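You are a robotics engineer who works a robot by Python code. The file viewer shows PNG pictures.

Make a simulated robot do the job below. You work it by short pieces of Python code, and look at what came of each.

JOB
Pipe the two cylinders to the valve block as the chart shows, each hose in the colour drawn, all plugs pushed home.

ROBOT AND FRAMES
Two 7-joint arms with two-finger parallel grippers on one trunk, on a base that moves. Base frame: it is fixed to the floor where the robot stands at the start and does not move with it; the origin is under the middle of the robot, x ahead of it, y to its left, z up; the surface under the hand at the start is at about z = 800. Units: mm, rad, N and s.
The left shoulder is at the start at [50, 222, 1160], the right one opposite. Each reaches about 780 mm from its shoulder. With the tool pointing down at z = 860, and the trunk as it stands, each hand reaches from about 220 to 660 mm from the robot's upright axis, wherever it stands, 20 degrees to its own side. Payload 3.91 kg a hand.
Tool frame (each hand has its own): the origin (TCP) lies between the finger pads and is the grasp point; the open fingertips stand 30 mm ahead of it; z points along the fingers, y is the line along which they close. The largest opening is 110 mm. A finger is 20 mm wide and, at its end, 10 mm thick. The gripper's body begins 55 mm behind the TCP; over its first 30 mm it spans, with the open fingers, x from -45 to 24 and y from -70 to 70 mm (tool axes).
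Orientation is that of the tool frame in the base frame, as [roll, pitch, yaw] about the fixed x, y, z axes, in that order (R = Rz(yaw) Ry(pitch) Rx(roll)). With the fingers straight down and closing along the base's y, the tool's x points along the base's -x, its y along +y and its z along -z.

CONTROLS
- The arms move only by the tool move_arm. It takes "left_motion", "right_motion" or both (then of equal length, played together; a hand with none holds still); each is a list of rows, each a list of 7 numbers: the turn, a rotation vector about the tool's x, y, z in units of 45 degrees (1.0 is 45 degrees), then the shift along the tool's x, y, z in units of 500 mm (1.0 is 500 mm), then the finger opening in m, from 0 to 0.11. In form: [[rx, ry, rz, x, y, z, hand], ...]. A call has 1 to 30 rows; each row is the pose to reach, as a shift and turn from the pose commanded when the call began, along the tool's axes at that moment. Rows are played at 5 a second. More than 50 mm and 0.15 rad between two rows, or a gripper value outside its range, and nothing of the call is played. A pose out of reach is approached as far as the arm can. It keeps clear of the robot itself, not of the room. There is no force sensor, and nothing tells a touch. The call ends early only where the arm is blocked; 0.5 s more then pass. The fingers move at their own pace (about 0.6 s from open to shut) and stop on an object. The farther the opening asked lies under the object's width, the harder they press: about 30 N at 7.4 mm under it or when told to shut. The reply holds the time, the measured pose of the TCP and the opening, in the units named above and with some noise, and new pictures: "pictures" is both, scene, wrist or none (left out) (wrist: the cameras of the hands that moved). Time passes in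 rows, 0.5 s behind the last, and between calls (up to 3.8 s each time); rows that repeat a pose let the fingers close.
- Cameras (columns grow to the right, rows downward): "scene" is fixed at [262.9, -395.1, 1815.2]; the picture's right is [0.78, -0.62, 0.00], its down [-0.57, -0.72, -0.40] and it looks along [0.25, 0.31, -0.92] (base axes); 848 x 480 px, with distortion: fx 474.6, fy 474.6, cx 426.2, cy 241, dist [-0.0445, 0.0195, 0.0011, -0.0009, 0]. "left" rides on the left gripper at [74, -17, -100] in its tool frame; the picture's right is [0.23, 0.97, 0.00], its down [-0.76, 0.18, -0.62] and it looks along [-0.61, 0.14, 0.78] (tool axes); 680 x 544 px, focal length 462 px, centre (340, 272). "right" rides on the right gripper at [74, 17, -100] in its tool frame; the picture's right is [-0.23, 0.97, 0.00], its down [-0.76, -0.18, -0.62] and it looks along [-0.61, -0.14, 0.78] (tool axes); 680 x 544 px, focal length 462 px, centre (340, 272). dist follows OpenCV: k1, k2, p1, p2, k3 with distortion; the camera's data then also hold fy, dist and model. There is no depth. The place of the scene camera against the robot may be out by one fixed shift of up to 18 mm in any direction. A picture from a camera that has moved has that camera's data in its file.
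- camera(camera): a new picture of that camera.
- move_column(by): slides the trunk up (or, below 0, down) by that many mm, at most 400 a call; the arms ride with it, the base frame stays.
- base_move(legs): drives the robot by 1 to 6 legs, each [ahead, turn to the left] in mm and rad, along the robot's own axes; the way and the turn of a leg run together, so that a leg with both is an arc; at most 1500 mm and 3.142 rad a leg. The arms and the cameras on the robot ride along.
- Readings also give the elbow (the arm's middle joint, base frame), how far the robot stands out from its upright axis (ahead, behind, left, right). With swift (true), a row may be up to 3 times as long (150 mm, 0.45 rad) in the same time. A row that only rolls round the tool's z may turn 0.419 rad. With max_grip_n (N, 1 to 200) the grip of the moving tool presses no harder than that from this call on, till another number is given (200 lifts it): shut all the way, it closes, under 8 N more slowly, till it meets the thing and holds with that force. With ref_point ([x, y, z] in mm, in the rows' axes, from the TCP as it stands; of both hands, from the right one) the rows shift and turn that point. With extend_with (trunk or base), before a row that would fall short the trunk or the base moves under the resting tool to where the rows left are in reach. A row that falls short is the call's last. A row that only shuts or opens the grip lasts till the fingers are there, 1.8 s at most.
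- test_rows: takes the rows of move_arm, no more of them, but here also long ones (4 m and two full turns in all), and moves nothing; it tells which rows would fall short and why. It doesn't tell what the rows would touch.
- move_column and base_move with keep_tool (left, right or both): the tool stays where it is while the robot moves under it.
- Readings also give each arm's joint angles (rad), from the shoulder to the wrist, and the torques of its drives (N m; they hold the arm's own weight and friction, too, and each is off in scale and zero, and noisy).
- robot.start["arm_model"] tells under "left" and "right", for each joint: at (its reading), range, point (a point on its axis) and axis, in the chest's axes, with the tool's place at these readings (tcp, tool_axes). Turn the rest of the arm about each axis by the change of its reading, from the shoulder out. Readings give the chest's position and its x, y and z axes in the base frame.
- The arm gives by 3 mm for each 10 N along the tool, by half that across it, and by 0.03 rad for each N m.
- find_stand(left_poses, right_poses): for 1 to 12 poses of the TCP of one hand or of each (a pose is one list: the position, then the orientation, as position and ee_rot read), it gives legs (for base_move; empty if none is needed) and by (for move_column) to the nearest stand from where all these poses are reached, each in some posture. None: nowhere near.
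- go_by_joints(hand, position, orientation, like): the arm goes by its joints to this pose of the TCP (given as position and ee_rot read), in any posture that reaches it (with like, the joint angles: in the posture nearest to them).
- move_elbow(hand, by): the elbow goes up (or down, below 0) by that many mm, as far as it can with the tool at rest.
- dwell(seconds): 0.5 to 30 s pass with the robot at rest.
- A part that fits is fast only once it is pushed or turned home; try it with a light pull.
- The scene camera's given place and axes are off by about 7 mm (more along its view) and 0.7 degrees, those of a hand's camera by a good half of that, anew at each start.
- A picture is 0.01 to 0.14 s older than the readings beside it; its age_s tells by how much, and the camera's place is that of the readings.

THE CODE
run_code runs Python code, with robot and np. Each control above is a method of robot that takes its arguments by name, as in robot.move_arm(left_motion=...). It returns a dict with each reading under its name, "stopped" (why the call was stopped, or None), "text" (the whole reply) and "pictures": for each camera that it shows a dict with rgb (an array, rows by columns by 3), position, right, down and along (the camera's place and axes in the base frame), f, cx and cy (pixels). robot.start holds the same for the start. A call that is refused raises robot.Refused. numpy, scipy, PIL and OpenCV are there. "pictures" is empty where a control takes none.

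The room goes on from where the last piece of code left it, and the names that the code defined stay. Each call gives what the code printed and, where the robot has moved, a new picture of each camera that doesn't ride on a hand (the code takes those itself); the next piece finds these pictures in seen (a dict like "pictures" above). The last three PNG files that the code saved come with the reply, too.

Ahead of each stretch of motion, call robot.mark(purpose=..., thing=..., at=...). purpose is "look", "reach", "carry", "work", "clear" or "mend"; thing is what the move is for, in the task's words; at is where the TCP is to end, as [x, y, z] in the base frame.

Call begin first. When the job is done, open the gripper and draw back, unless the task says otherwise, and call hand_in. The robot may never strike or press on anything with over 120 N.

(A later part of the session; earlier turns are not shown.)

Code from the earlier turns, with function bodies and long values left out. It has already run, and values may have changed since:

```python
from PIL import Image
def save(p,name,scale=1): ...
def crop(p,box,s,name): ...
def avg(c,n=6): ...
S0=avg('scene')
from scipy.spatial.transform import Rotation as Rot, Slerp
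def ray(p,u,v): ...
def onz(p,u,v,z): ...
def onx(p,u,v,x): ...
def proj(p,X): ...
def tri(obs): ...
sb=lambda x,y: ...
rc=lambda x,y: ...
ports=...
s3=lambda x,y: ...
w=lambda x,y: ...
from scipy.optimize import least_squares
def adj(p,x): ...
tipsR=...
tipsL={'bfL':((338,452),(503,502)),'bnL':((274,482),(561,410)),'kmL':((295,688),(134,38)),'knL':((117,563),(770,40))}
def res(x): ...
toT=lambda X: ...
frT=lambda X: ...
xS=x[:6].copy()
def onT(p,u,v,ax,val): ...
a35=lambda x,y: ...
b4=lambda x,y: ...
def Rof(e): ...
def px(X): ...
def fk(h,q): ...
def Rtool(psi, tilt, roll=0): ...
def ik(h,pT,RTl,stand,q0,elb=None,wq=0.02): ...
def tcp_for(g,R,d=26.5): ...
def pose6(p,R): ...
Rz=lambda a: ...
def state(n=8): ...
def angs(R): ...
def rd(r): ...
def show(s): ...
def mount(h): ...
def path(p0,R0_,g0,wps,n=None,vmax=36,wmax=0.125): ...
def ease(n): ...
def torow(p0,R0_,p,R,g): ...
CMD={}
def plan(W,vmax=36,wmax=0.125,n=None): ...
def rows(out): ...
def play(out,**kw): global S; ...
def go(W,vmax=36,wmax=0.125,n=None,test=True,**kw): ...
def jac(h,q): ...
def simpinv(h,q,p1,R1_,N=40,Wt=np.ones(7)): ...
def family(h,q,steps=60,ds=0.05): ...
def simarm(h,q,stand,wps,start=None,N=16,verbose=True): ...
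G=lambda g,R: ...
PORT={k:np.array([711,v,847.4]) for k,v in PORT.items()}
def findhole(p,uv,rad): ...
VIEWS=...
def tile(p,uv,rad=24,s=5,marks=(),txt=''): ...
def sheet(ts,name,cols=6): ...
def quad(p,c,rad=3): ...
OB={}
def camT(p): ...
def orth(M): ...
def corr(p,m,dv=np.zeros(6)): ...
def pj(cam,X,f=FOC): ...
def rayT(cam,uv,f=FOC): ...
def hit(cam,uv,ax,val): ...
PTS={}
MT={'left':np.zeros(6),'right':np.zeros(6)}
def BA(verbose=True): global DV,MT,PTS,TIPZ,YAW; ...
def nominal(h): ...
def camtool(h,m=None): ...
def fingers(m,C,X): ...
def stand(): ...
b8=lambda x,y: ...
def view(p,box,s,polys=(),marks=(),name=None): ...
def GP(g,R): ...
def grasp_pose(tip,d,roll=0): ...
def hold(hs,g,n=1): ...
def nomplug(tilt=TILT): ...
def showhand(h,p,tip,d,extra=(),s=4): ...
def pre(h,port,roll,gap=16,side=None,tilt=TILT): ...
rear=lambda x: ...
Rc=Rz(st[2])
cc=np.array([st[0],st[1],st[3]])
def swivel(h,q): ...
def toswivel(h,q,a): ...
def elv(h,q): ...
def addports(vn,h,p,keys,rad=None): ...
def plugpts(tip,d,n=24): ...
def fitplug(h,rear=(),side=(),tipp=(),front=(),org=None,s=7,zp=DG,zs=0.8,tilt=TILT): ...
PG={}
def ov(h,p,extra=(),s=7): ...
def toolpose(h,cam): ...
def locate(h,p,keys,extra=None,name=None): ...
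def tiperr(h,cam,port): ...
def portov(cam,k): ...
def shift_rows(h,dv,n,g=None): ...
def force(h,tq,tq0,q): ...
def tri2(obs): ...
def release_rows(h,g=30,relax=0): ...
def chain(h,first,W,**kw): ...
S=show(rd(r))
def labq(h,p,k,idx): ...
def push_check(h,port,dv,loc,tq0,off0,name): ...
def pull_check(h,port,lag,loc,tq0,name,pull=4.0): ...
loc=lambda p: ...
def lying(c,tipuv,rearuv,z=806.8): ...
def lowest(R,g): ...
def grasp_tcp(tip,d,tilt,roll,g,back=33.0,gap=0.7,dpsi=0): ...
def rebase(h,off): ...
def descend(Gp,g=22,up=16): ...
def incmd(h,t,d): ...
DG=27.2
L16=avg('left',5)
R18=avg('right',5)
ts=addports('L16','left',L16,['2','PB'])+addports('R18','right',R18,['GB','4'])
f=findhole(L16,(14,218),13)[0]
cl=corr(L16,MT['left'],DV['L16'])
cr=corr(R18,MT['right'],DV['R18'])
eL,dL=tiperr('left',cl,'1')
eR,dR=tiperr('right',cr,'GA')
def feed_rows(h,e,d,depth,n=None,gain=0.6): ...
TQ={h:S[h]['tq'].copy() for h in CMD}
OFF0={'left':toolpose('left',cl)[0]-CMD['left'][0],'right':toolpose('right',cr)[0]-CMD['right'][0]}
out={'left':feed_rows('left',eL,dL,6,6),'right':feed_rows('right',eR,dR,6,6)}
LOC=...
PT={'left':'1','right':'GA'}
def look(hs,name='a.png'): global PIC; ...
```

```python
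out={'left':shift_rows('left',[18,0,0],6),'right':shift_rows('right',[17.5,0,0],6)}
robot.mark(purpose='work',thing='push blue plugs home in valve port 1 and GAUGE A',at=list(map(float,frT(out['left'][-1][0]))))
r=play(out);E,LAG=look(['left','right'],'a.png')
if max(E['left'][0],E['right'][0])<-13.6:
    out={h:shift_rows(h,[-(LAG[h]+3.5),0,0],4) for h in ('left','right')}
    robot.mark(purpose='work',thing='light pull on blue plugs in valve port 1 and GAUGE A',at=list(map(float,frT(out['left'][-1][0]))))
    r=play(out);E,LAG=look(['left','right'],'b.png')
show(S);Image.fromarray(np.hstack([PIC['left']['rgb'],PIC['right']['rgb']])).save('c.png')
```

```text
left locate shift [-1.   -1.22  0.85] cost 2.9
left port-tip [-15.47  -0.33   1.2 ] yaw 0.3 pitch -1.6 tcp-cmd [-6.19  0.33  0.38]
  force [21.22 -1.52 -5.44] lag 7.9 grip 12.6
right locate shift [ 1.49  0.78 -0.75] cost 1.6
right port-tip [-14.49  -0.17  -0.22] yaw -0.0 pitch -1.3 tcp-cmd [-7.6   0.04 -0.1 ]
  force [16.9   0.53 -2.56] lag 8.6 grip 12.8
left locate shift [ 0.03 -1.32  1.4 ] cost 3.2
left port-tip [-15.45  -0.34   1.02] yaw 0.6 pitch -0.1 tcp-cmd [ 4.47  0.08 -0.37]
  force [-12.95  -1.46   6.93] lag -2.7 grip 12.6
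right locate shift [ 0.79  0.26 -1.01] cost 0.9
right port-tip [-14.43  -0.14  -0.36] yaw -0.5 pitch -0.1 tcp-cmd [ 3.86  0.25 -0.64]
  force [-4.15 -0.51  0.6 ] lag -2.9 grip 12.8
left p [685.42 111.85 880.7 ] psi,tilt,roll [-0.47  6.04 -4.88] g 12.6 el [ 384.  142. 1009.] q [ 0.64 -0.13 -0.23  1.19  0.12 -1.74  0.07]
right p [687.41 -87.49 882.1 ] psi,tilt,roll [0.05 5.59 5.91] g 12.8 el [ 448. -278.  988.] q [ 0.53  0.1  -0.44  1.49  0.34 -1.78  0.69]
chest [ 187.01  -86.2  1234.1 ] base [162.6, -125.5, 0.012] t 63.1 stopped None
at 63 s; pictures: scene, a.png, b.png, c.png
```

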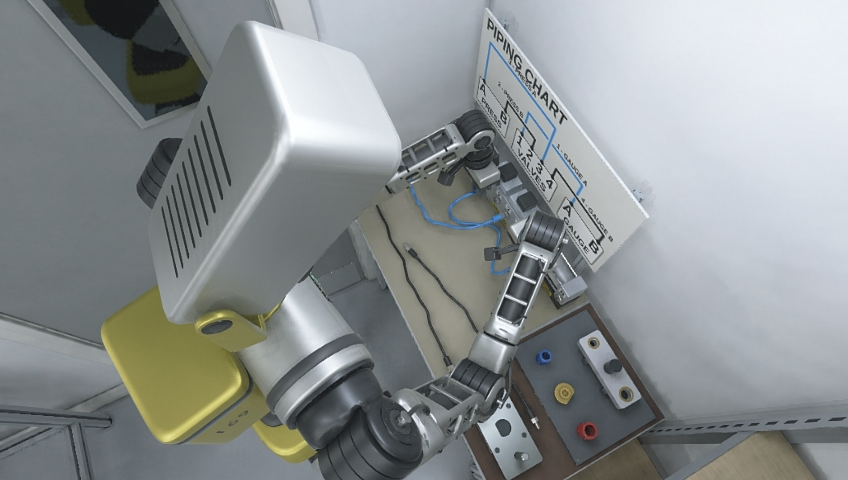

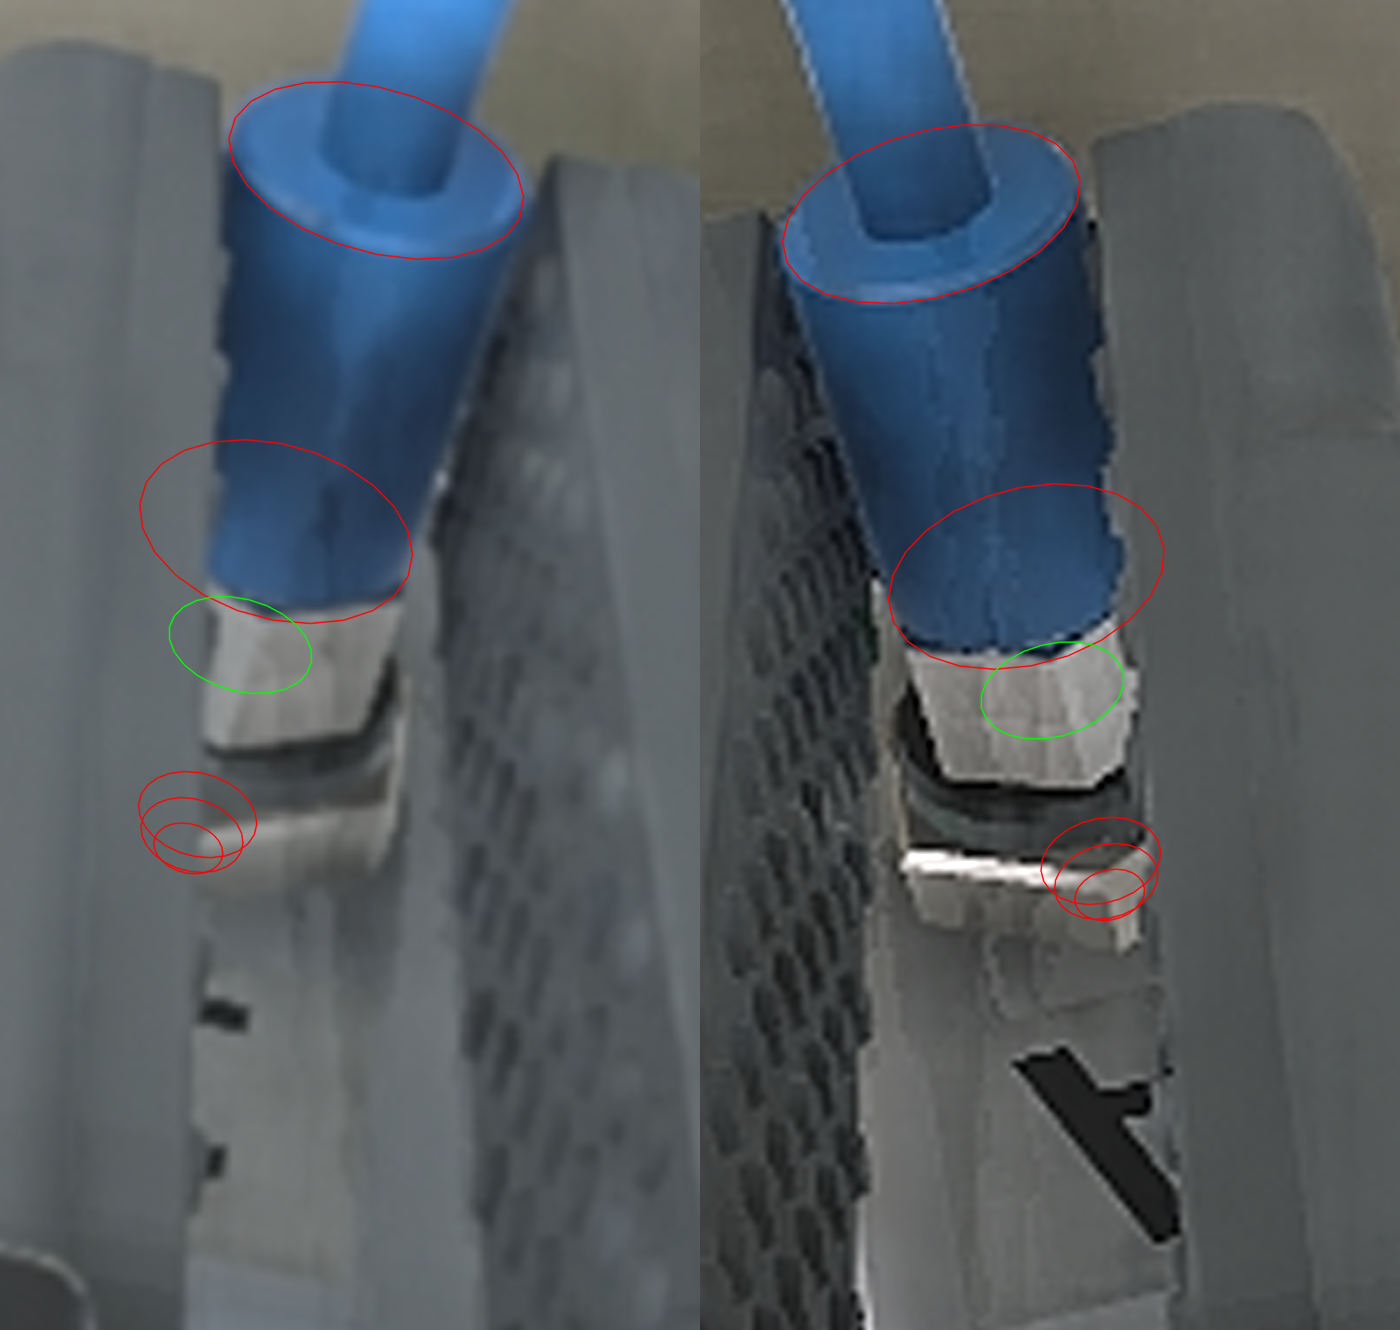

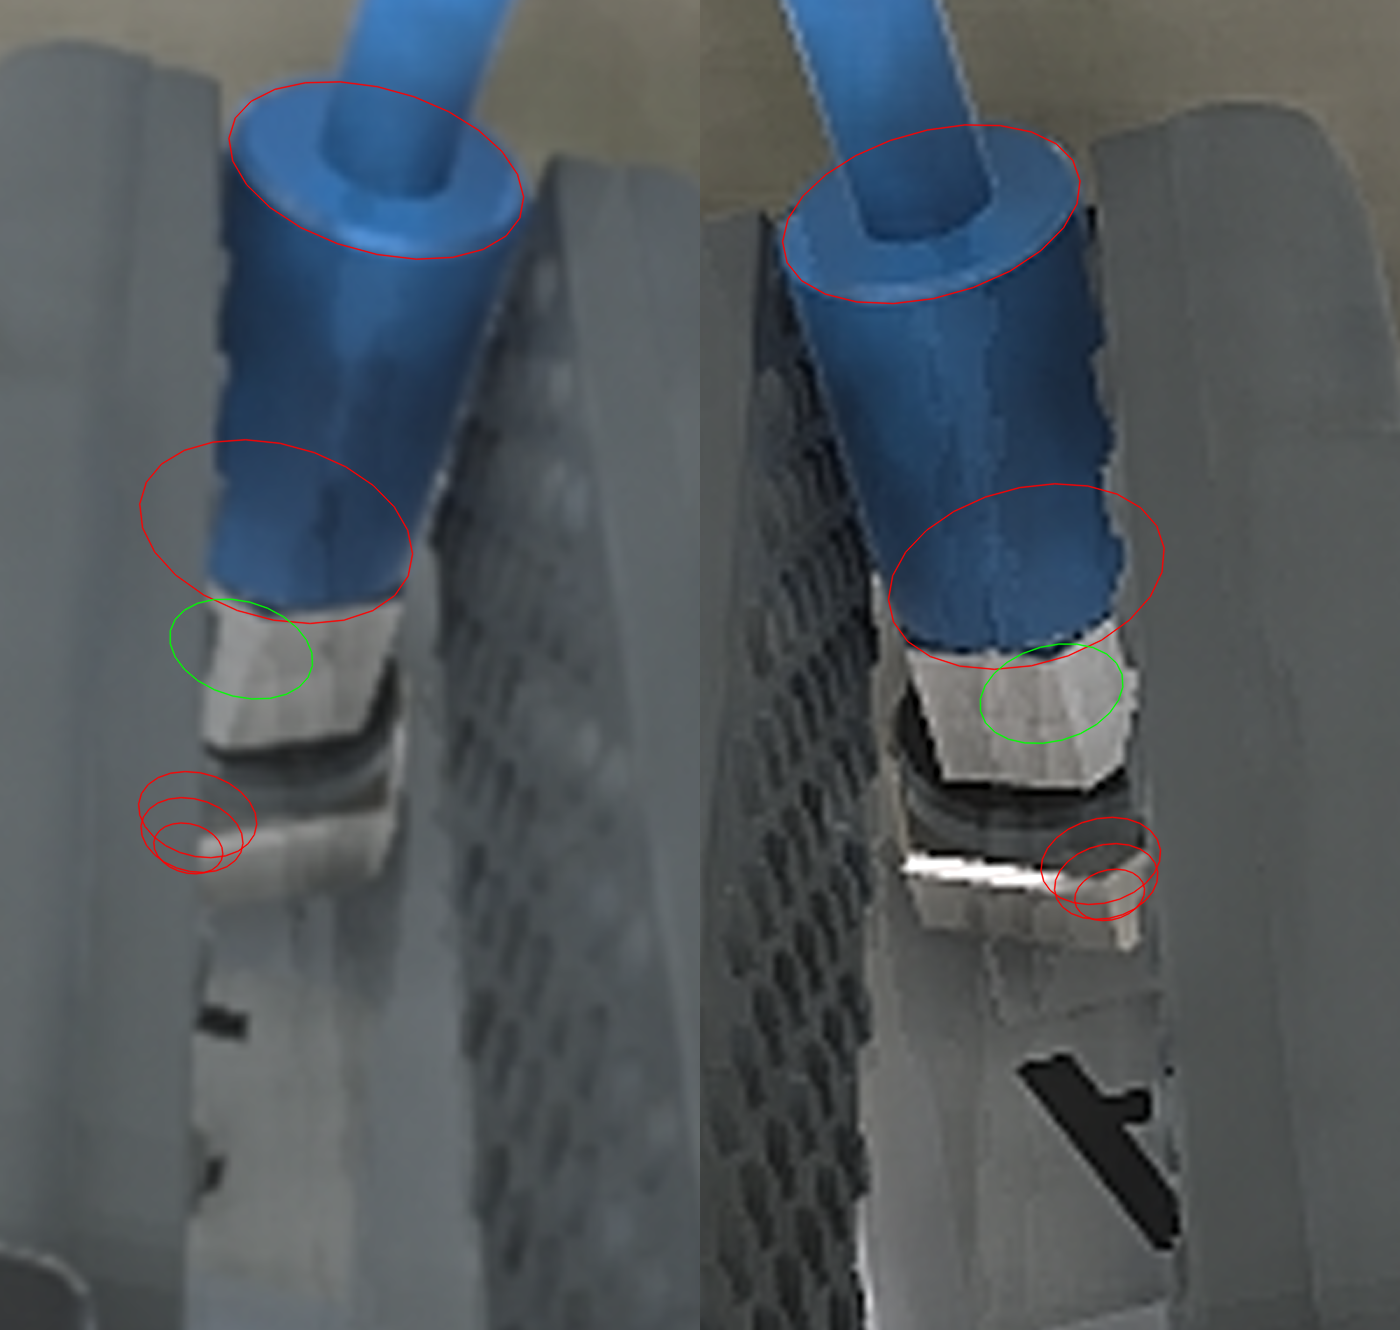

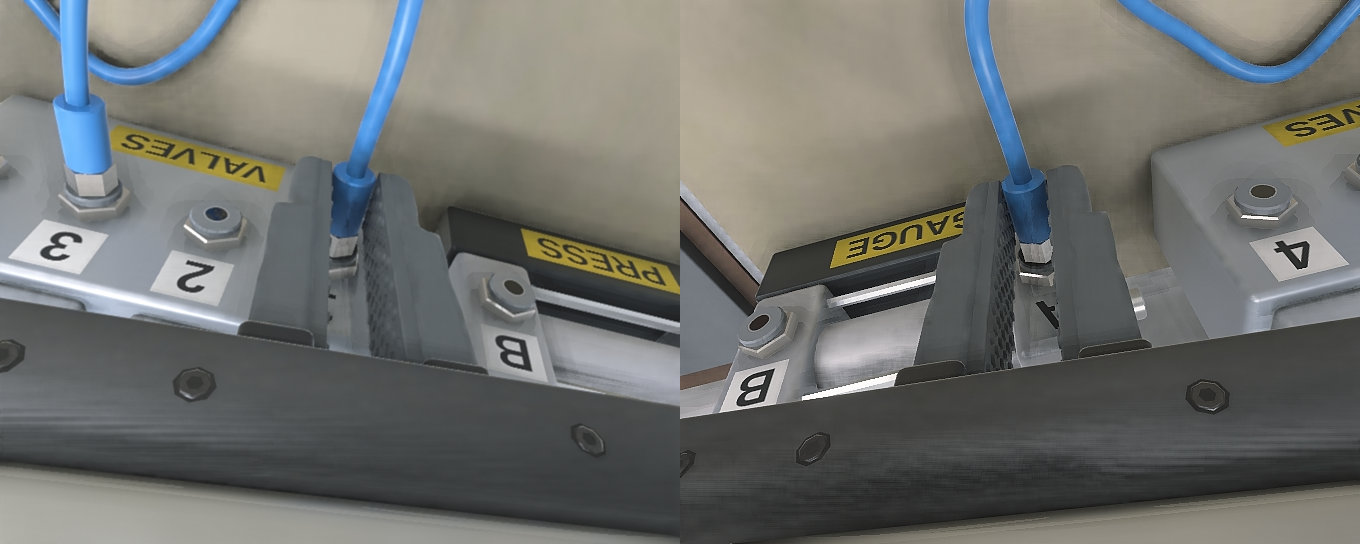

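```python
sobs=[(PORT[k],sb(*a)) for k,(a,b) in ports.items()]+[(PORT['PA'],sb(143,198))]
for k,(a,b) in {**tipsR,**tipsL}.items(): sobs.append((PTS['tip'+k]+[0,3.2*(1 if k.endswith('L') else -1),0],s3(*a)))
def fs(x): return np.r_[np.ravel([(proj(adj(S0,x),frT(X))-uv)/.7 for X,uv in sobs]),x[:3]/12,x[3:]/.008]
so=least_squares(fs,xS);print(so.cost,so.x);Sa=adj(S0,so.x)
S1=avg('scene',6);crop(S1,(340,170,560,440),5,'a.png')
sz=lambda u,v,z=806.8:toT(onz(Sa,u,v,z))
print(sz(406,243),sz(418,256),sz(449,376),sz(379,206))
def simarm2(h,q,wps,N=10,lab=''):
    """least-motion path plus the observed outward push (joint 2 and trunk clearance)"""
    q=np.array(q,float);p,R,_=fk(h,q);f,T=path(Rc@p+cc,Rc@R,0,[(a,b,0) for a,b in wps]);j6=0;vs=[];hd=1e9
    for s in np.linspace(0,1,N*len(wps))[1:]:
        pp,RR_,_=f(s);pp=Rc.T@(pp-cc);RR_=Rc.T@RR_
        for it in range(40):
            for k in range(2):
                p,R,J=jac(h,q);q=q+np.linalg.pinv(J)@np.r_[(pp-p)/1000,Rot.from_matrix(RR_@R.T).as_rotvec()]
            el=fk(h,q)[2][3]
            if q[1]>-0.2 and np.hypot(el[0],el[1])>232: break
            nv=np.linalg.svd(J)[2][-1];q=q+0.04*nv*np.sign(nv[1])
        j6=min(j6,q[5]);pts=[Rc@x+cc for x in fk(h,q)[2]];vs.append(pts[3][1])
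        seg=np.vstack([np.linspace(pts[1],pts[3],12),np.linspace(pts[3],pts[5],12)])
        hd=min(hd,np.hypot(seg[:,0]-333,seg[:,1]-290).min() if h=='left' else np.hypot(np.maximum(350-seg[:,0],0),seg[:,1]+515).min())
    print(lab,h,'q',q,'el',pts[3].round(),'j6min %.2f'%j6,'elbow v %.0f..%.0f'%(min(vs),max(vs)),'obstacle %.0f'%hd,'stretch %.0f'%np.linalg.norm(pts[5]-pts[1]));return q
qL=S['left']['q'];qR=S['right']['q']
for roll in (-4,-8,-12):
    simarm2('left',qL,[GP((490,70,807),Rtool(90,8,roll))],lab='kmL');simarm2('left',qL,[GP((474,225,807),Rtool(90,8,roll))],lab='knL')
simarm2('right',qR,[GP((490,70,807),Rtool(90,8,0))],lab='kmL');simarm2('right',qR,[GP((449,-194,807),Rtool(-90,8,5))],lab='knR')
```

```text
25.47789259657044 [  0.16   4.75 -13.3    0.01  -0.    -0.  ]
[488.46  82.2  806.8 ] [498.9   41.16 806.8 ] [ 439.3  -224.19  806.8 ] [472.45 197.17 806.8 ]
kmL left q [ 0.06  0.02 -0.59  1.89 -0.11 -1.92  1.91] el [219. 145. 939.] j6min -1.92 elbow v 110..145 obstacle 157 stretch 375
knL left q [-0.05  0.04 -0.05  1.99 -0.1  -1.85  1.38] el [186. 152. 937.] j6min -1.85 elbow v 125..152 obstacle 114 stretch 352
kmL left q [ 0.01  0.04 -0.6   1.94 -0.15 -1.85  1.92] el [205. 146. 937.] j6min -1.85 elbow v 110..146 obstacle 157 stretch 364
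knL left q [-0.11  0.03 -0.03  2.04 -0.09 -1.77  1.38] el [172. 147. 937.] j6min -1.81 elbow v 124..152 obstacle 113 stretch 341
kmL left q [-0.03  0.05 -0.61  1.98 -0.19 -1.78  1.93] el [190. 147. 937.] j6min -1.78 elbow v 110..150 obstacle 157 stretch 355
knL left q [-0.16  0.04 -0.03  2.08 -0.07 -1.69  1.39] el [156. 148. 938.] j6min -1.80 elbow v 129..148 obstacle 110 stretch 332
kmL right q [ 0.5  -0.01 -1.1   1.55  0.48 -1.65 -0.2 ] el [ 423. -238.  979.] j6min -1.78 elbow v -276..-238 obstacle 229 stretch 446
knR right q [-0.36  0.05 -0.4   2.24 -0.27 -1.89  2.1 ] el [ 197. -318.  950.] j6min -1.91 elbow v -319..-283 obstacle 223 stretch 291
at 63 s; pictures: a.png
```

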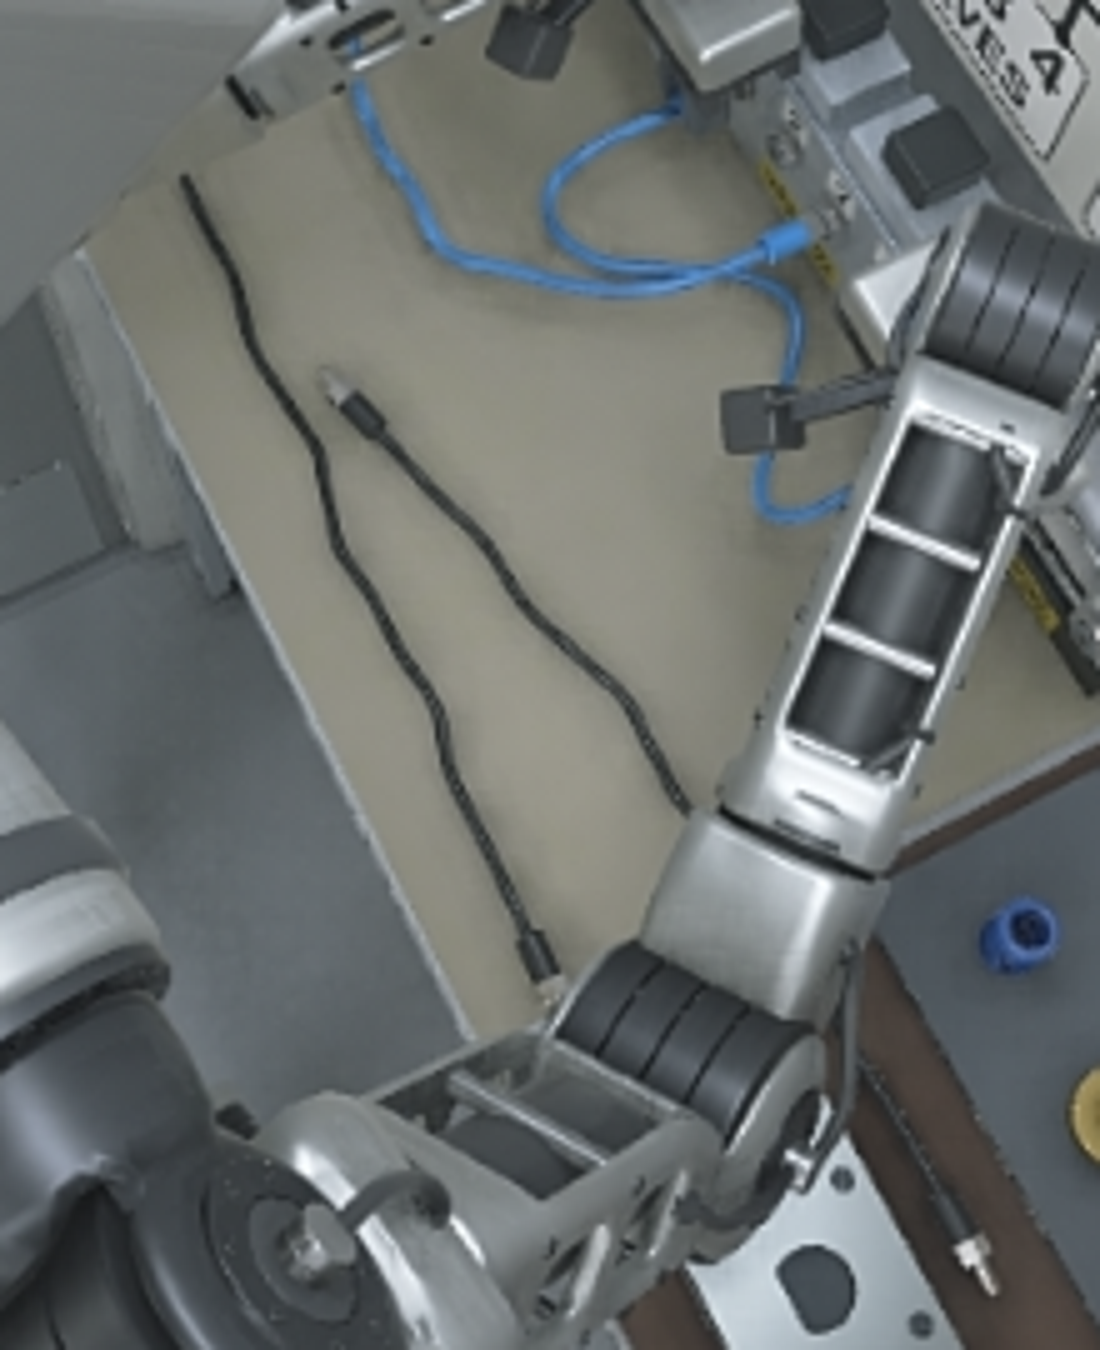

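```python
tK=sz(340+324/5,170+370/5);rK=sz(340+381/5,170+430/5);dK=(tK-rK)/np.linalg.norm(tK-rK);print(tK,rK,dK,np.degrees(np.arctan2(dK[1],dK[0])))
gK=rK+9.3*dK
def grip(h): return CMD[h][0]+CMD[h][1][:,2]*DG
WL=[(*GP(grip('left')+[-8,2,28],Rtool(1,10,-5)),28),(*GP((590,170,892),Rtool(12,20,-4)),30),(*GP((500,218,880),Rtool(28,22,-8)),32)]
WR=[(*GP(grip('right')+[-8,0,28],Rtool(1,10,6)),28),(*GP((580,-25,885),Rtool(48,14,0)),26),(*GP(gK+[2,-6,42],Rtool(100,9,-3)),24)]
q=simarm2('left',qL,[x[:2] for x in WL],lab='park')
q=simarm2('left',q,[GP((474,220,845),Rtool(84,8,-12)),GP((474,225,807),Rtool(90,6,-8))],lab='knL')
q=simarm2('left',q,[GP((490,195,835),Rtool(78,12,-14)),GP((570,70,880),Rtool(36,20,-12)),pre('left','4',-8,tilt=6)],lab='4')
q=simarm2('right',qR,[x[:2] for x in WR],lab='kmL')
q=simarm2('right',q,[GP((510,65,845),Rtool(88,12,-2)),GP((590,135,885),Rtool(40,14,12)),pre('right','PB',22,tilt=8)],lab='PB')
out={'left':chain('left',release_rows('left',28,2.5),WL,n=17),'right':chain('right',release_rows('right',28,2.5),WR,n=17)}
print(len(out['left']),len(out['right']),robot.test_rows(**rows(out))['text'])
```

```text
[484.93  81.18 806.8 ] [495.26  42.98 806.8 ] [-0.26  0.97  0.  ] 105.13154180012808
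park left q [-0.11  0.04  0.02  2.26  0.07 -1.75  0.31] el [169. 151. 937.] j6min -1.82 elbow v 141..157 obstacle 101 stretch 285
knL left q [-0.1   0.03 -0.01  2.04 -0.05 -1.78  1.36] el [173. 147. 937.] j6min -1.84 elbow v 146..152 obstacle 102 stretch 342
4 left q [ 0.62 -0.17 -0.59  1.25  0.31 -1.7   0.44] el [ 377.  123. 1008.] j6min -1.78 elbow v 123..153 obstacle 115 stretch 498
kmL right q [ 0.56  0.09 -1.11  1.75  0.57 -1.73 -0.3 ] el [ 445. -265.  988.] j6min -1.85 elbow v -300..-265 obstacle 215 stretch 406
PB right q [ 1.02 -0.2  -1.25  0.84  0.9  -1.1   1.21] el [ 507. -163. 1089.] j6min -1.71 elbow v -262..-163 obstacle 232 stretch 551
Traceback (most recent call last):
  File "code59", line 12, in <module>
    print(len(out['left']),len(out['right']),robot.test_rows(**rows(out))['text'])
                                             ~~~~~~~~~~~~~~~^^^^^^^^^^^^^
Refused: give rows for one hand, or as many for the one as for the other
at 63 s; pictures: none, as the robot has not moved
```

```python
def chain2(first,W,**kw):
    sv=dict(CMD)
    for h in first: CMD[h]=first[h][-1]
    o=plan(W,**kw);CMD.update(sv);return {h:first[h]+o[h] for h in W}
WL=[(*GP(grip('left')+[-8,2,27],Rtool(1,10,-5)),28),(*GP((600,165,880),Rtool(8,19,-5)),30),(*GP((522,222,858),Rtool(16,19,-7)),32)]
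q=simarm2('left',qL,[x[:2] for x in WL],lab='park')
out=chain2({h:release_rows(h,28,2.5) for h in CMD},{'left':WL,'right':WR},vmax=32,wmax=0.125)
t=robot.test_rows(**rows(out))['text'];print(len(out['left']),t)
if t=='every row is in reach':
    robot.mark(purpose='reach',thing='black hose, left plug',at=list(map(float,frT(WR[-1][0]))))
    r=play(out);show(S)
    R19=avg('right',4);save(R19,'a.png',1.5);L17=avg('left',3);save(L17,'b.png',1.5)
```

```text
park left q [-0.02  0.08  0.04  2.1   0.19 -1.74  0.12] el [193. 169. 938.] j6min -1.80 elbow v 141..169 obstacle 87 stretch 326
21 every row is in reach
left p [509.89 221.04 882.9 ] psi,tilt,roll [16.06 19.02 -7.46] g 32.3 el [188. 167. 939.] q [-0.03  0.08  0.05  2.11  0.2  -1.74  0.12]
right p [494.41  43.24 874.6 ] psi,tilt,roll [100.13   9.06  -2.69] g 24.5 el [ 448. -264.  990.] q [ 0.57  0.09 -1.12  1.74  0.58 -1.72 -0.3 ]
chest [ 184.33  -86.57 1236.2 ] base [162.1, -125.5, 0.012] t 67.8 stopped None
at 68 s; pictures: scene, a.png, b.png
```

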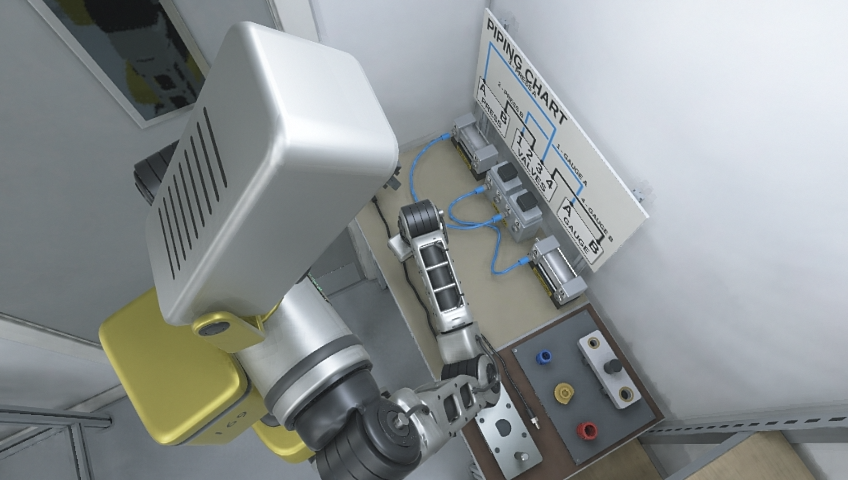

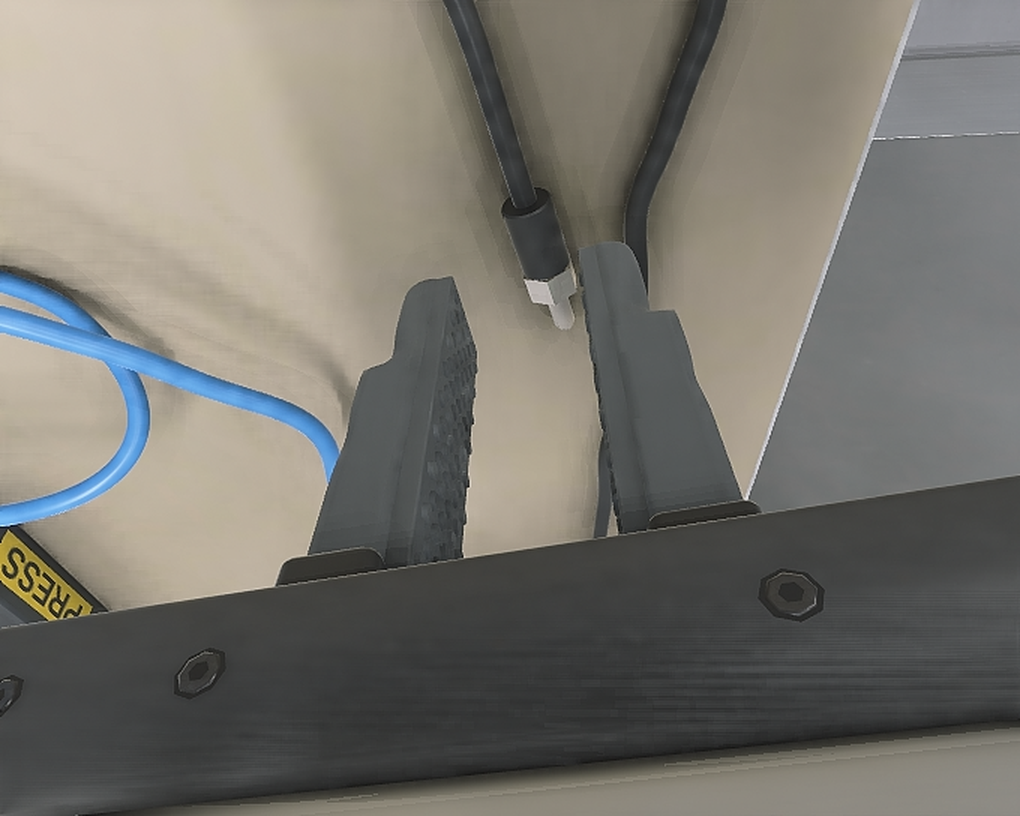

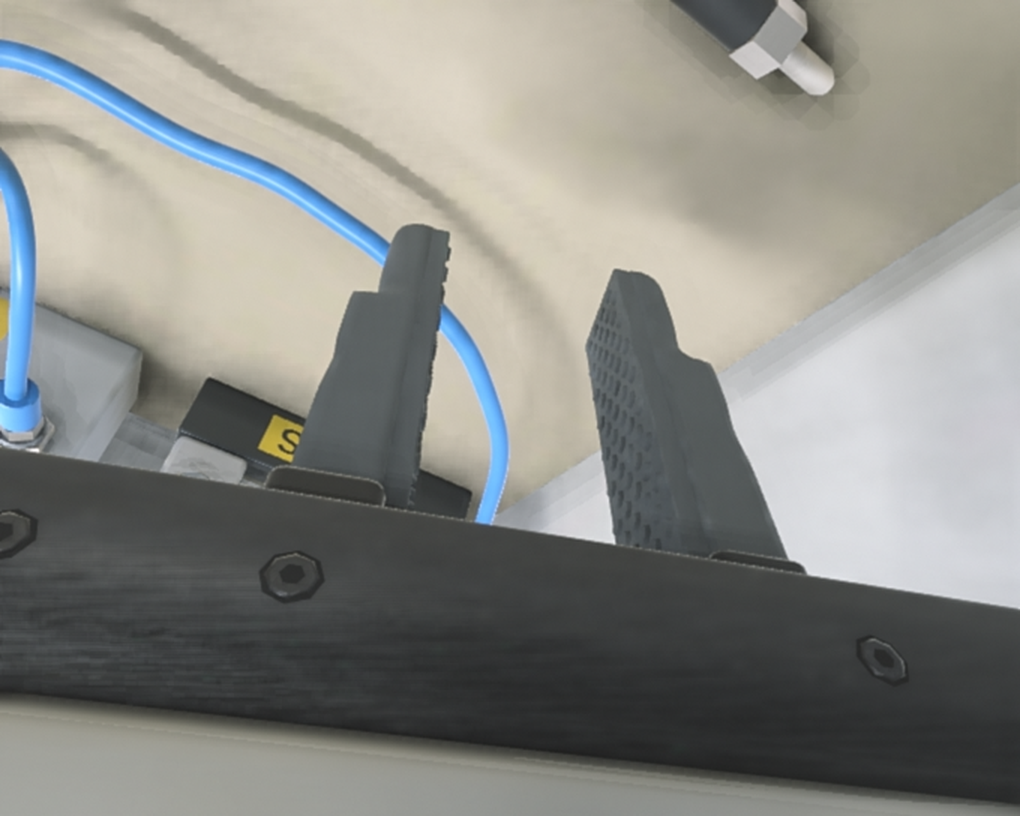

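```python
cr=corr(R19,MT['right']);tR,dR=lying(cr,w(564,318),w(526,203));print(tR,dR,np.degrees(np.arctan2(dR[1],dR[0])))
nrm=np.array([-dR[1],dR[0],0])
for q in [(690,70),(660,150),(637,215),(637,255),(603,480)]:
    X=hit(cr,w(*q),2,803);print(X,'along',(X-tR)@dR,'side',(X-tR)@nrm)
pc=toolpose('right',cr)[0];print(pc-CMD['right'][0],S['right']['p']-CMD['right'][0])
view(R19,(310,110,450,240),7,[(pj(cr,x),(255,0,0)) for x in plugpts(tR,dR)],name='a.png')
```

```text
len 41.96499695162452
[485.64  89.31 806.8 ] [-0.24  0.97  0.  ] 104.03332056030622
[458.83  19.87 803.  ] along -60.85804293440427 side 42.84884373276287
[463.48  38.11 803.  ] along -44.29172650341677 side 33.917016805407975
[467.57  55.58 803.  ] along -28.341698161279673 side 25.710073981685298
[466.62  67.95 803.  ] along -16.104090257205765 side 23.633674639530444
[471.57 170.11 803.  ] along 81.80393130148465 side -5.935319670010214
[ 1.29  2.05 -0.06] [ 0.22  1.72 -1.03]
at 68 s; pictures: a.png
```

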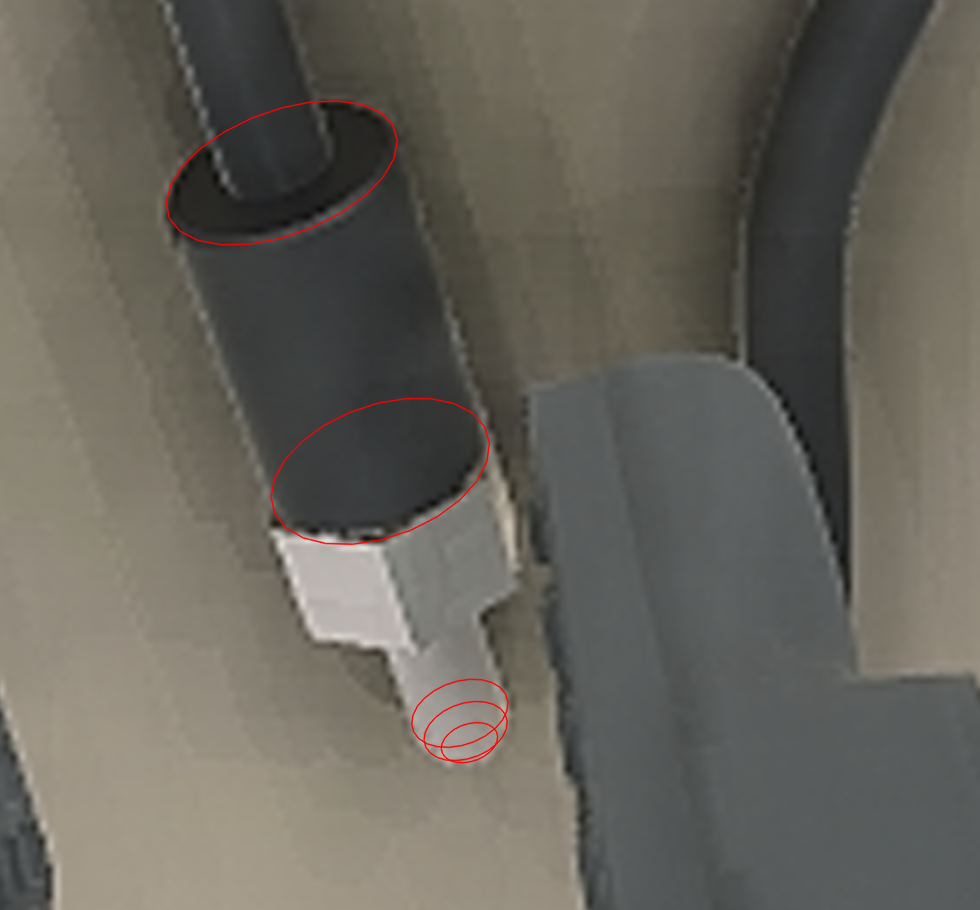

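```python
rebase('right',[1.3,2.0,-0.4])
GR=grasp_tcp(tR-0.6*nrm,dR,10,0,20,back=33.5);print(GR[0],GR[2])
robot.mark(purpose='reach',thing='black hose, left plug',at=list(map(float,frT(GR[0]))))
r=go({'right':descend(GR,20)},vmax=11,wmax=0.06);print(S['right']['p']-CMD['right'][0])
PG['right']=incmd('right',tR,dR);R20=avg('right',3);a=ov('right',R20)
if np.abs(S['right']['p']-CMD['right'][0]).max()<2.6:
    r=hold(['right'],0);show(S)
R21=avg('right',4)
Image.fromarray(np.hstack([a,ov('right',R21)])).save('a.png')
```

```text
[495.44  52.59 832.18] 25.873795458147384
[-2.22  0.11  1.32]
left p [509.63 220.78 883.1 ] psi,tilt,roll [15.95 19.02 -7.46] g 32.3 el [188. 167. 939.] q [-0.03  0.08  0.05  2.11  0.2  -1.74  0.12]
right p [493.12  53.19 833.  ] psi,tilt,roll [104.17  10.03   0.03] g 12.9 el [ 444. -260.  987.] q [ 0.55  0.07 -1.14  1.58  0.61 -1.59 -0.42]
chest [ 183.88  -86.87 1236.3 ] base [162.1, -125.5, 0.012] t 70.3 stopped None
at 70 s; pictures: scene, a.png
```

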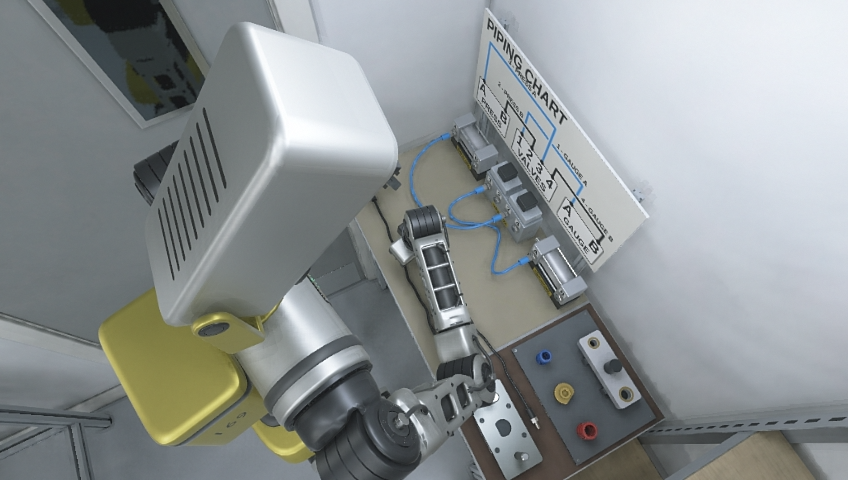

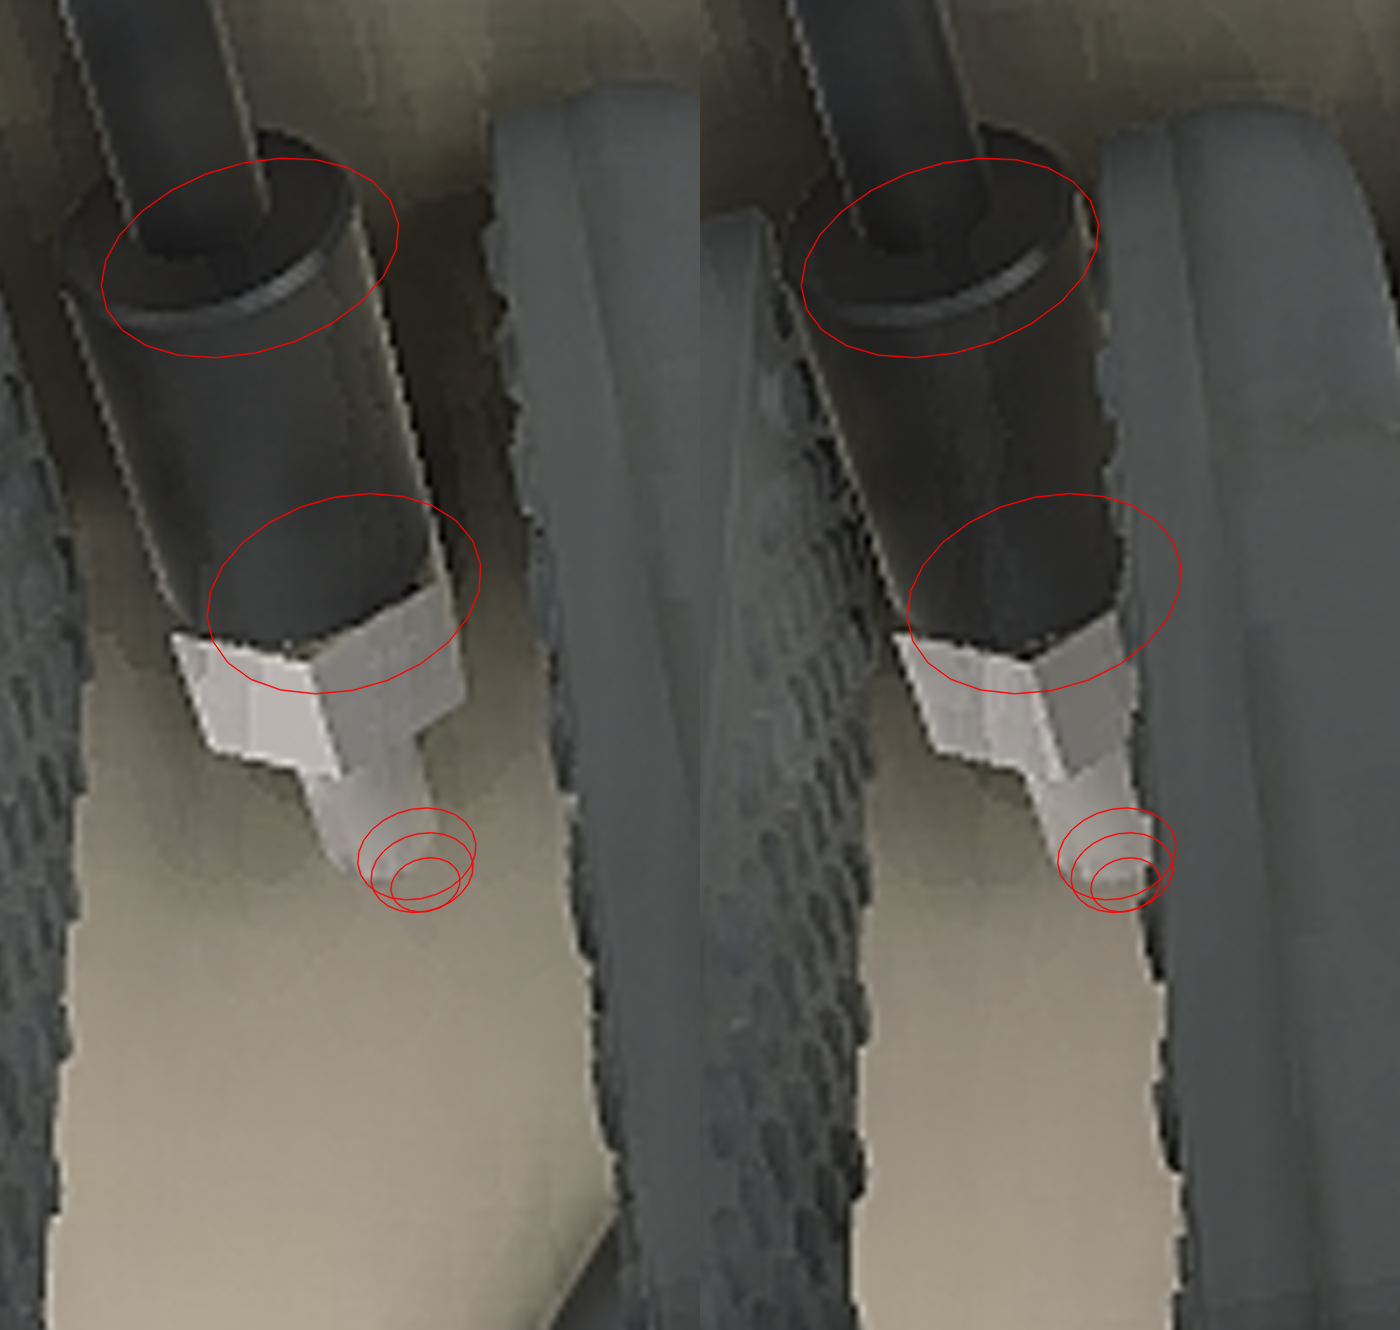

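```python
DG=26.0;BACK=32.5
W=[GP((500,54,842),Rtool(95,11,0)),GP((590,74,892),Rtool(50,14,8)),GP((646,135,880),Rtool(14,12,19)),pre('right','PB',22,gap=15,side=-5,tilt=10)]
simarm2('right',S['right']['q'],W,lab='PB')
robot.mark(purpose='carry',thing='black hose to PRESS B',at=list(map(float,frT(W[-1][0]))))
r=go({'right':[(*x,0) for x in W]},vmax=26,wmax=0.12);show(S)
R22=avg('right',5)
def bright(t,g=0.6): return (255*(t/255.)**g).astype(np.uint8)
Image.fromarray(bright(view(R22,(310,150,410,340),7))).save('a.png');save(R22,'b.png',1.5)
```

```text
PB right q [ 1.   -0.2  -1.23  0.86  0.83 -1.1   1.24] el [ 504. -164. 1084.] j6min -1.75 elbow v -262..-164 obstacle 232 stretch 549
left p [510.18 221.1  883.1 ] psi,tilt,roll [15.95 19.02 -7.46] g 32.3 el [188. 167. 939.] q [-0.03  0.08  0.05  2.11  0.2  -1.74  0.12]
right p [654.3  166.88 881.1 ] psi,tilt,roll [-0.   10.2  21.95] g 12.9 el [ 460. -142. 1050.] q [ 0.79 -0.32 -0.77  0.87  0.4  -1.23  1.03]
chest [ 184.42  -86.55 1236.1 ] base [162.1, -125.5, 0.012] t 74.4 stopped None
at 74 s; pictures: scene, a.png, b.png
```

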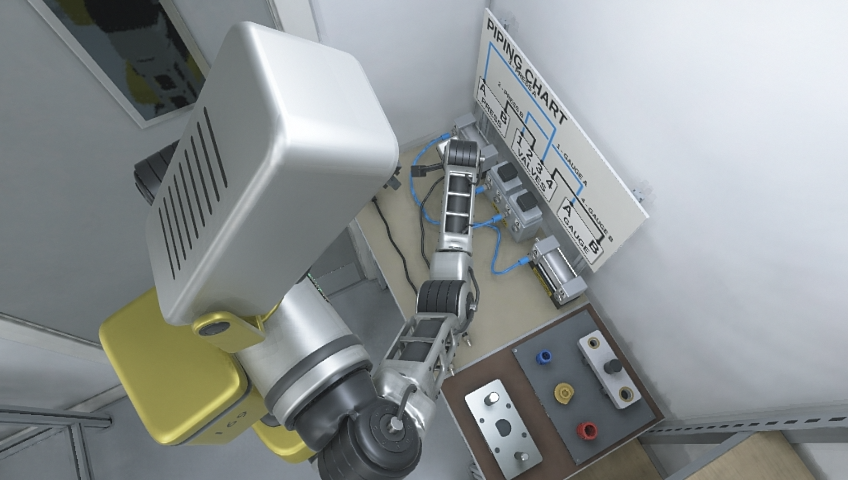

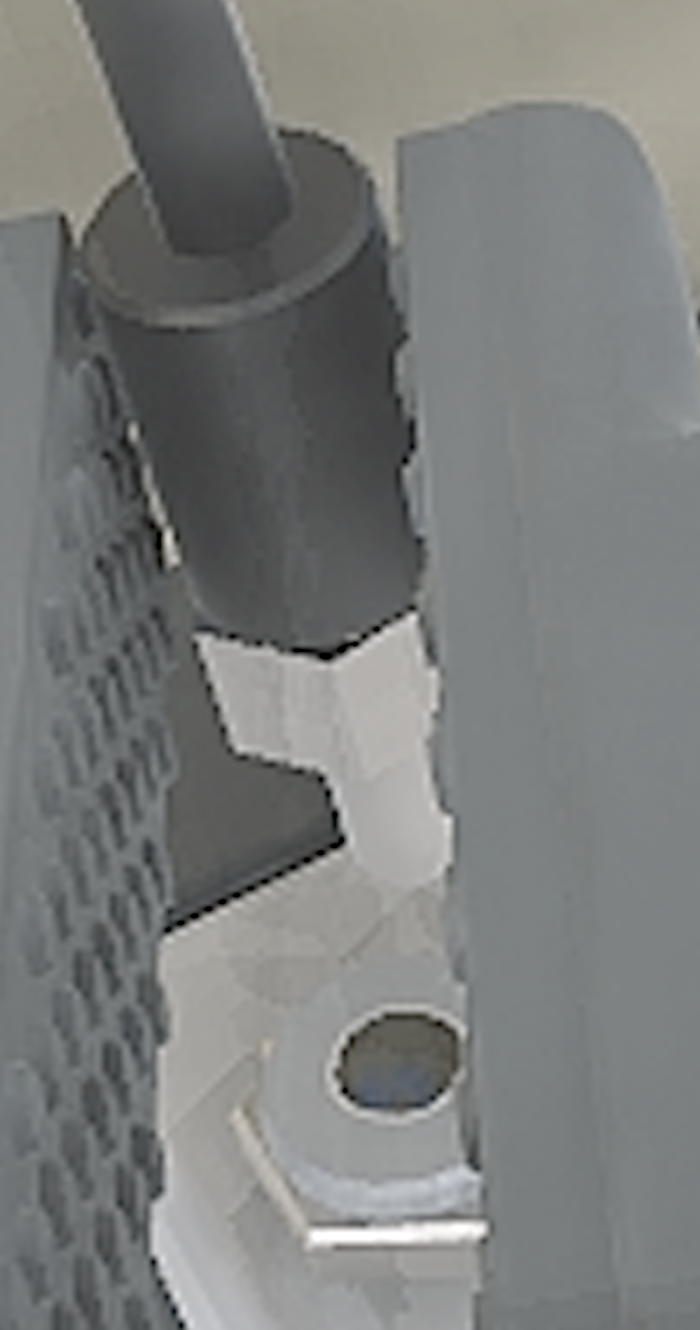

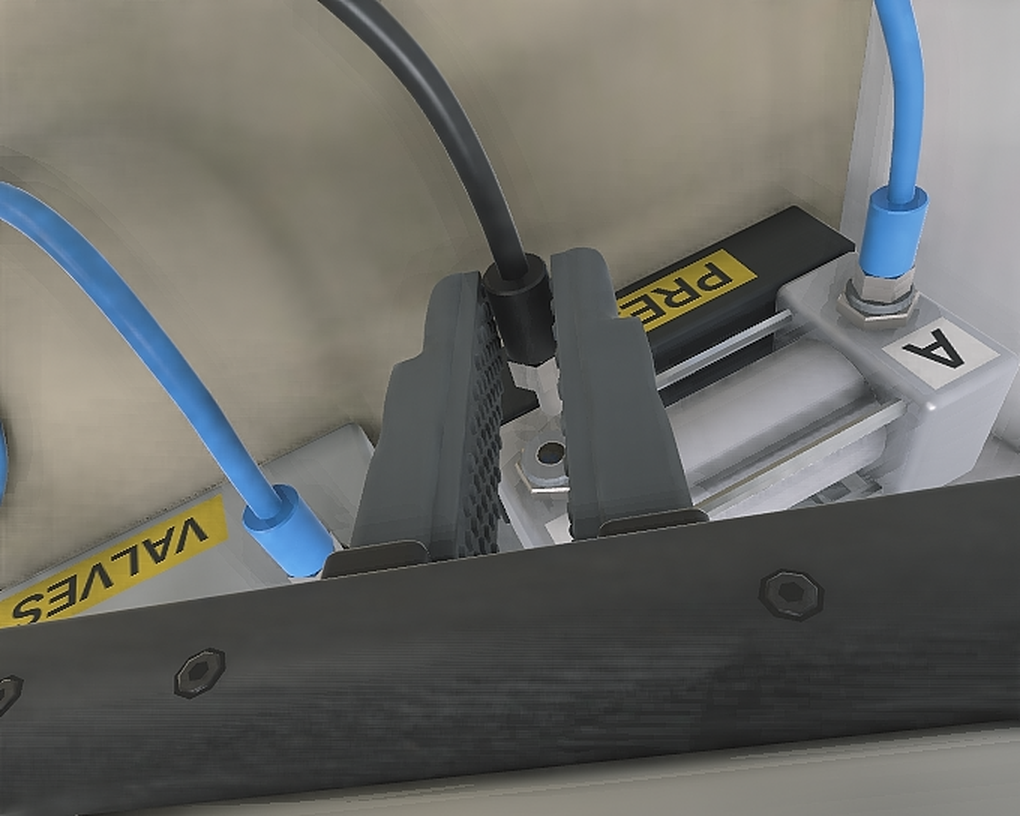

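```python
VIEWS['R22']=('right',R22)
OB['R22','PB']=(np.array([310+398/7,150+1062/7]),.4)
ex=labq('right',R22,'P',[1,2]);OB['R22','labP1']=(ex[0][1],.7);OB['R22','labP2']=(ex[1][1],.7)
ex2=labq('right',R22,'V',[1,2]);OB['R22','labV1']=(ex2[0][1],.7);OB['R22','labV2']=(ex2[1][1],.7)
sheet([tile(R22,x[1],15,6,[(x[1],(255,0,0))]) for x in ex+ex2],'b.png',4)
BA()
PG['right']=fitplug('right',rear=[(80,260),(100,305),(180,328),(270,312),(345,262),(378,200),(355,155),(300,128),(115,192)],side=[(110,350),(150,470),(190,600)],tipp=[(328,790),(345,850),(375,882),(410,890),(440,876)],zp=26.3,tilt=10)
cr=corr(R22,MT['right'],DV['R22']);eR,dR=tiperr('right',cr,'PB')
Image.fromarray(bright(ov('right',R22,portov(cr,'PB')))).save('a.png')
```

```text
cost 45.24952655318801 n 206
left [-2.75  1.82  3.79] [-0.33  0.05 -0.2 ] sd [0.35 0.51 0.6 ] [0.13 0.12 0.07]
right [-1.83  0.35  3.55] [ 0.1  -0.44 -0.1 ] sd [0.25 0.44 0.58] [0.1  0.08 0.06]
port u 707.77 slope -0.0005 z 855.73 tipz 807.16 sd [0.48 0.   0.74 0.94]
{'1': [707.7, 108.7, 855.7], '2': [707.7, 68.7, 855.7], '3': [707.8, 28.8, 855.7], '4': [707.8, -11.2, 855.7], 'GA': [707.8, -85.4, 855.7], 'GB': [707.8, -187.6, 855.7], 'PA': [707.6, 274.0, 855.7], 'PB': [707.7, 172.3, 855.7], 'fin': [9.8, 0.9, 29.5], 'tipbfL': [680.9, 267.6, 807.1], 'tipbfR': [680.4, -211.4, 807.4], 'tipbnL': [620.9, 265.2, 807.0], 'tipbnR': [636.7, -213.4, 807.2], 'tipkmL': [551.9, 90.4, 807.1], 'tipkmR': [550.8, -389.2, 807.2], 'tipknL': [474.1, 254.8, 807.1], 'tipknR': [449.3, -223.8, 807.2]}
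{'L0': [0.4, -0.5, 0.4], 'L1': [0.6, -0.2, 0.5], 'L10': [-0.2, 0.1, 0.1], 'L16': [-0.4, 0.2, 0.9], 'L2': [-0.8, -0.1, 1.1], 'L3': [-1.0, 0.6, 1.1], 'L4': [-0.6, -0.6, -0.2], 'L7': [-0.2, 0.3, 0.7], 'L8': [-0.3, 0.2, 0.3], 'R0': [0.8, -0.3, 0.4], 'R1': [-0.2, 0.0, 0.0], 'R10': [0.4, 0.3, -0.1], 'R15': [-0.2, -0.3, -0.1], 'R18': [1.0, -1.1, -0.8], 'R2': [-0.0, -0.0, -1.1], 'R22': [0.7, 0.7, -0.4], 'R5': [-0.6, -0.0, -0.6], 'R8': [0.3, 0.8, -0.8], 'R9': [0.3, -0.2, -1.6]}
big [(('L8', 'labP3'), [-0.0, -3.1])]
right tip ahead 32.23 y 0.06 z 26.54 pitch 9.97 yaw 0.26 cost 2.3
right port-tip [15.77 -3.47 -1.61] yaw 0.2 pitch 0.2 tcp-cmd [-0.79 -1.69  0.16]
at 74 s; pictures: b.png, a.png
```

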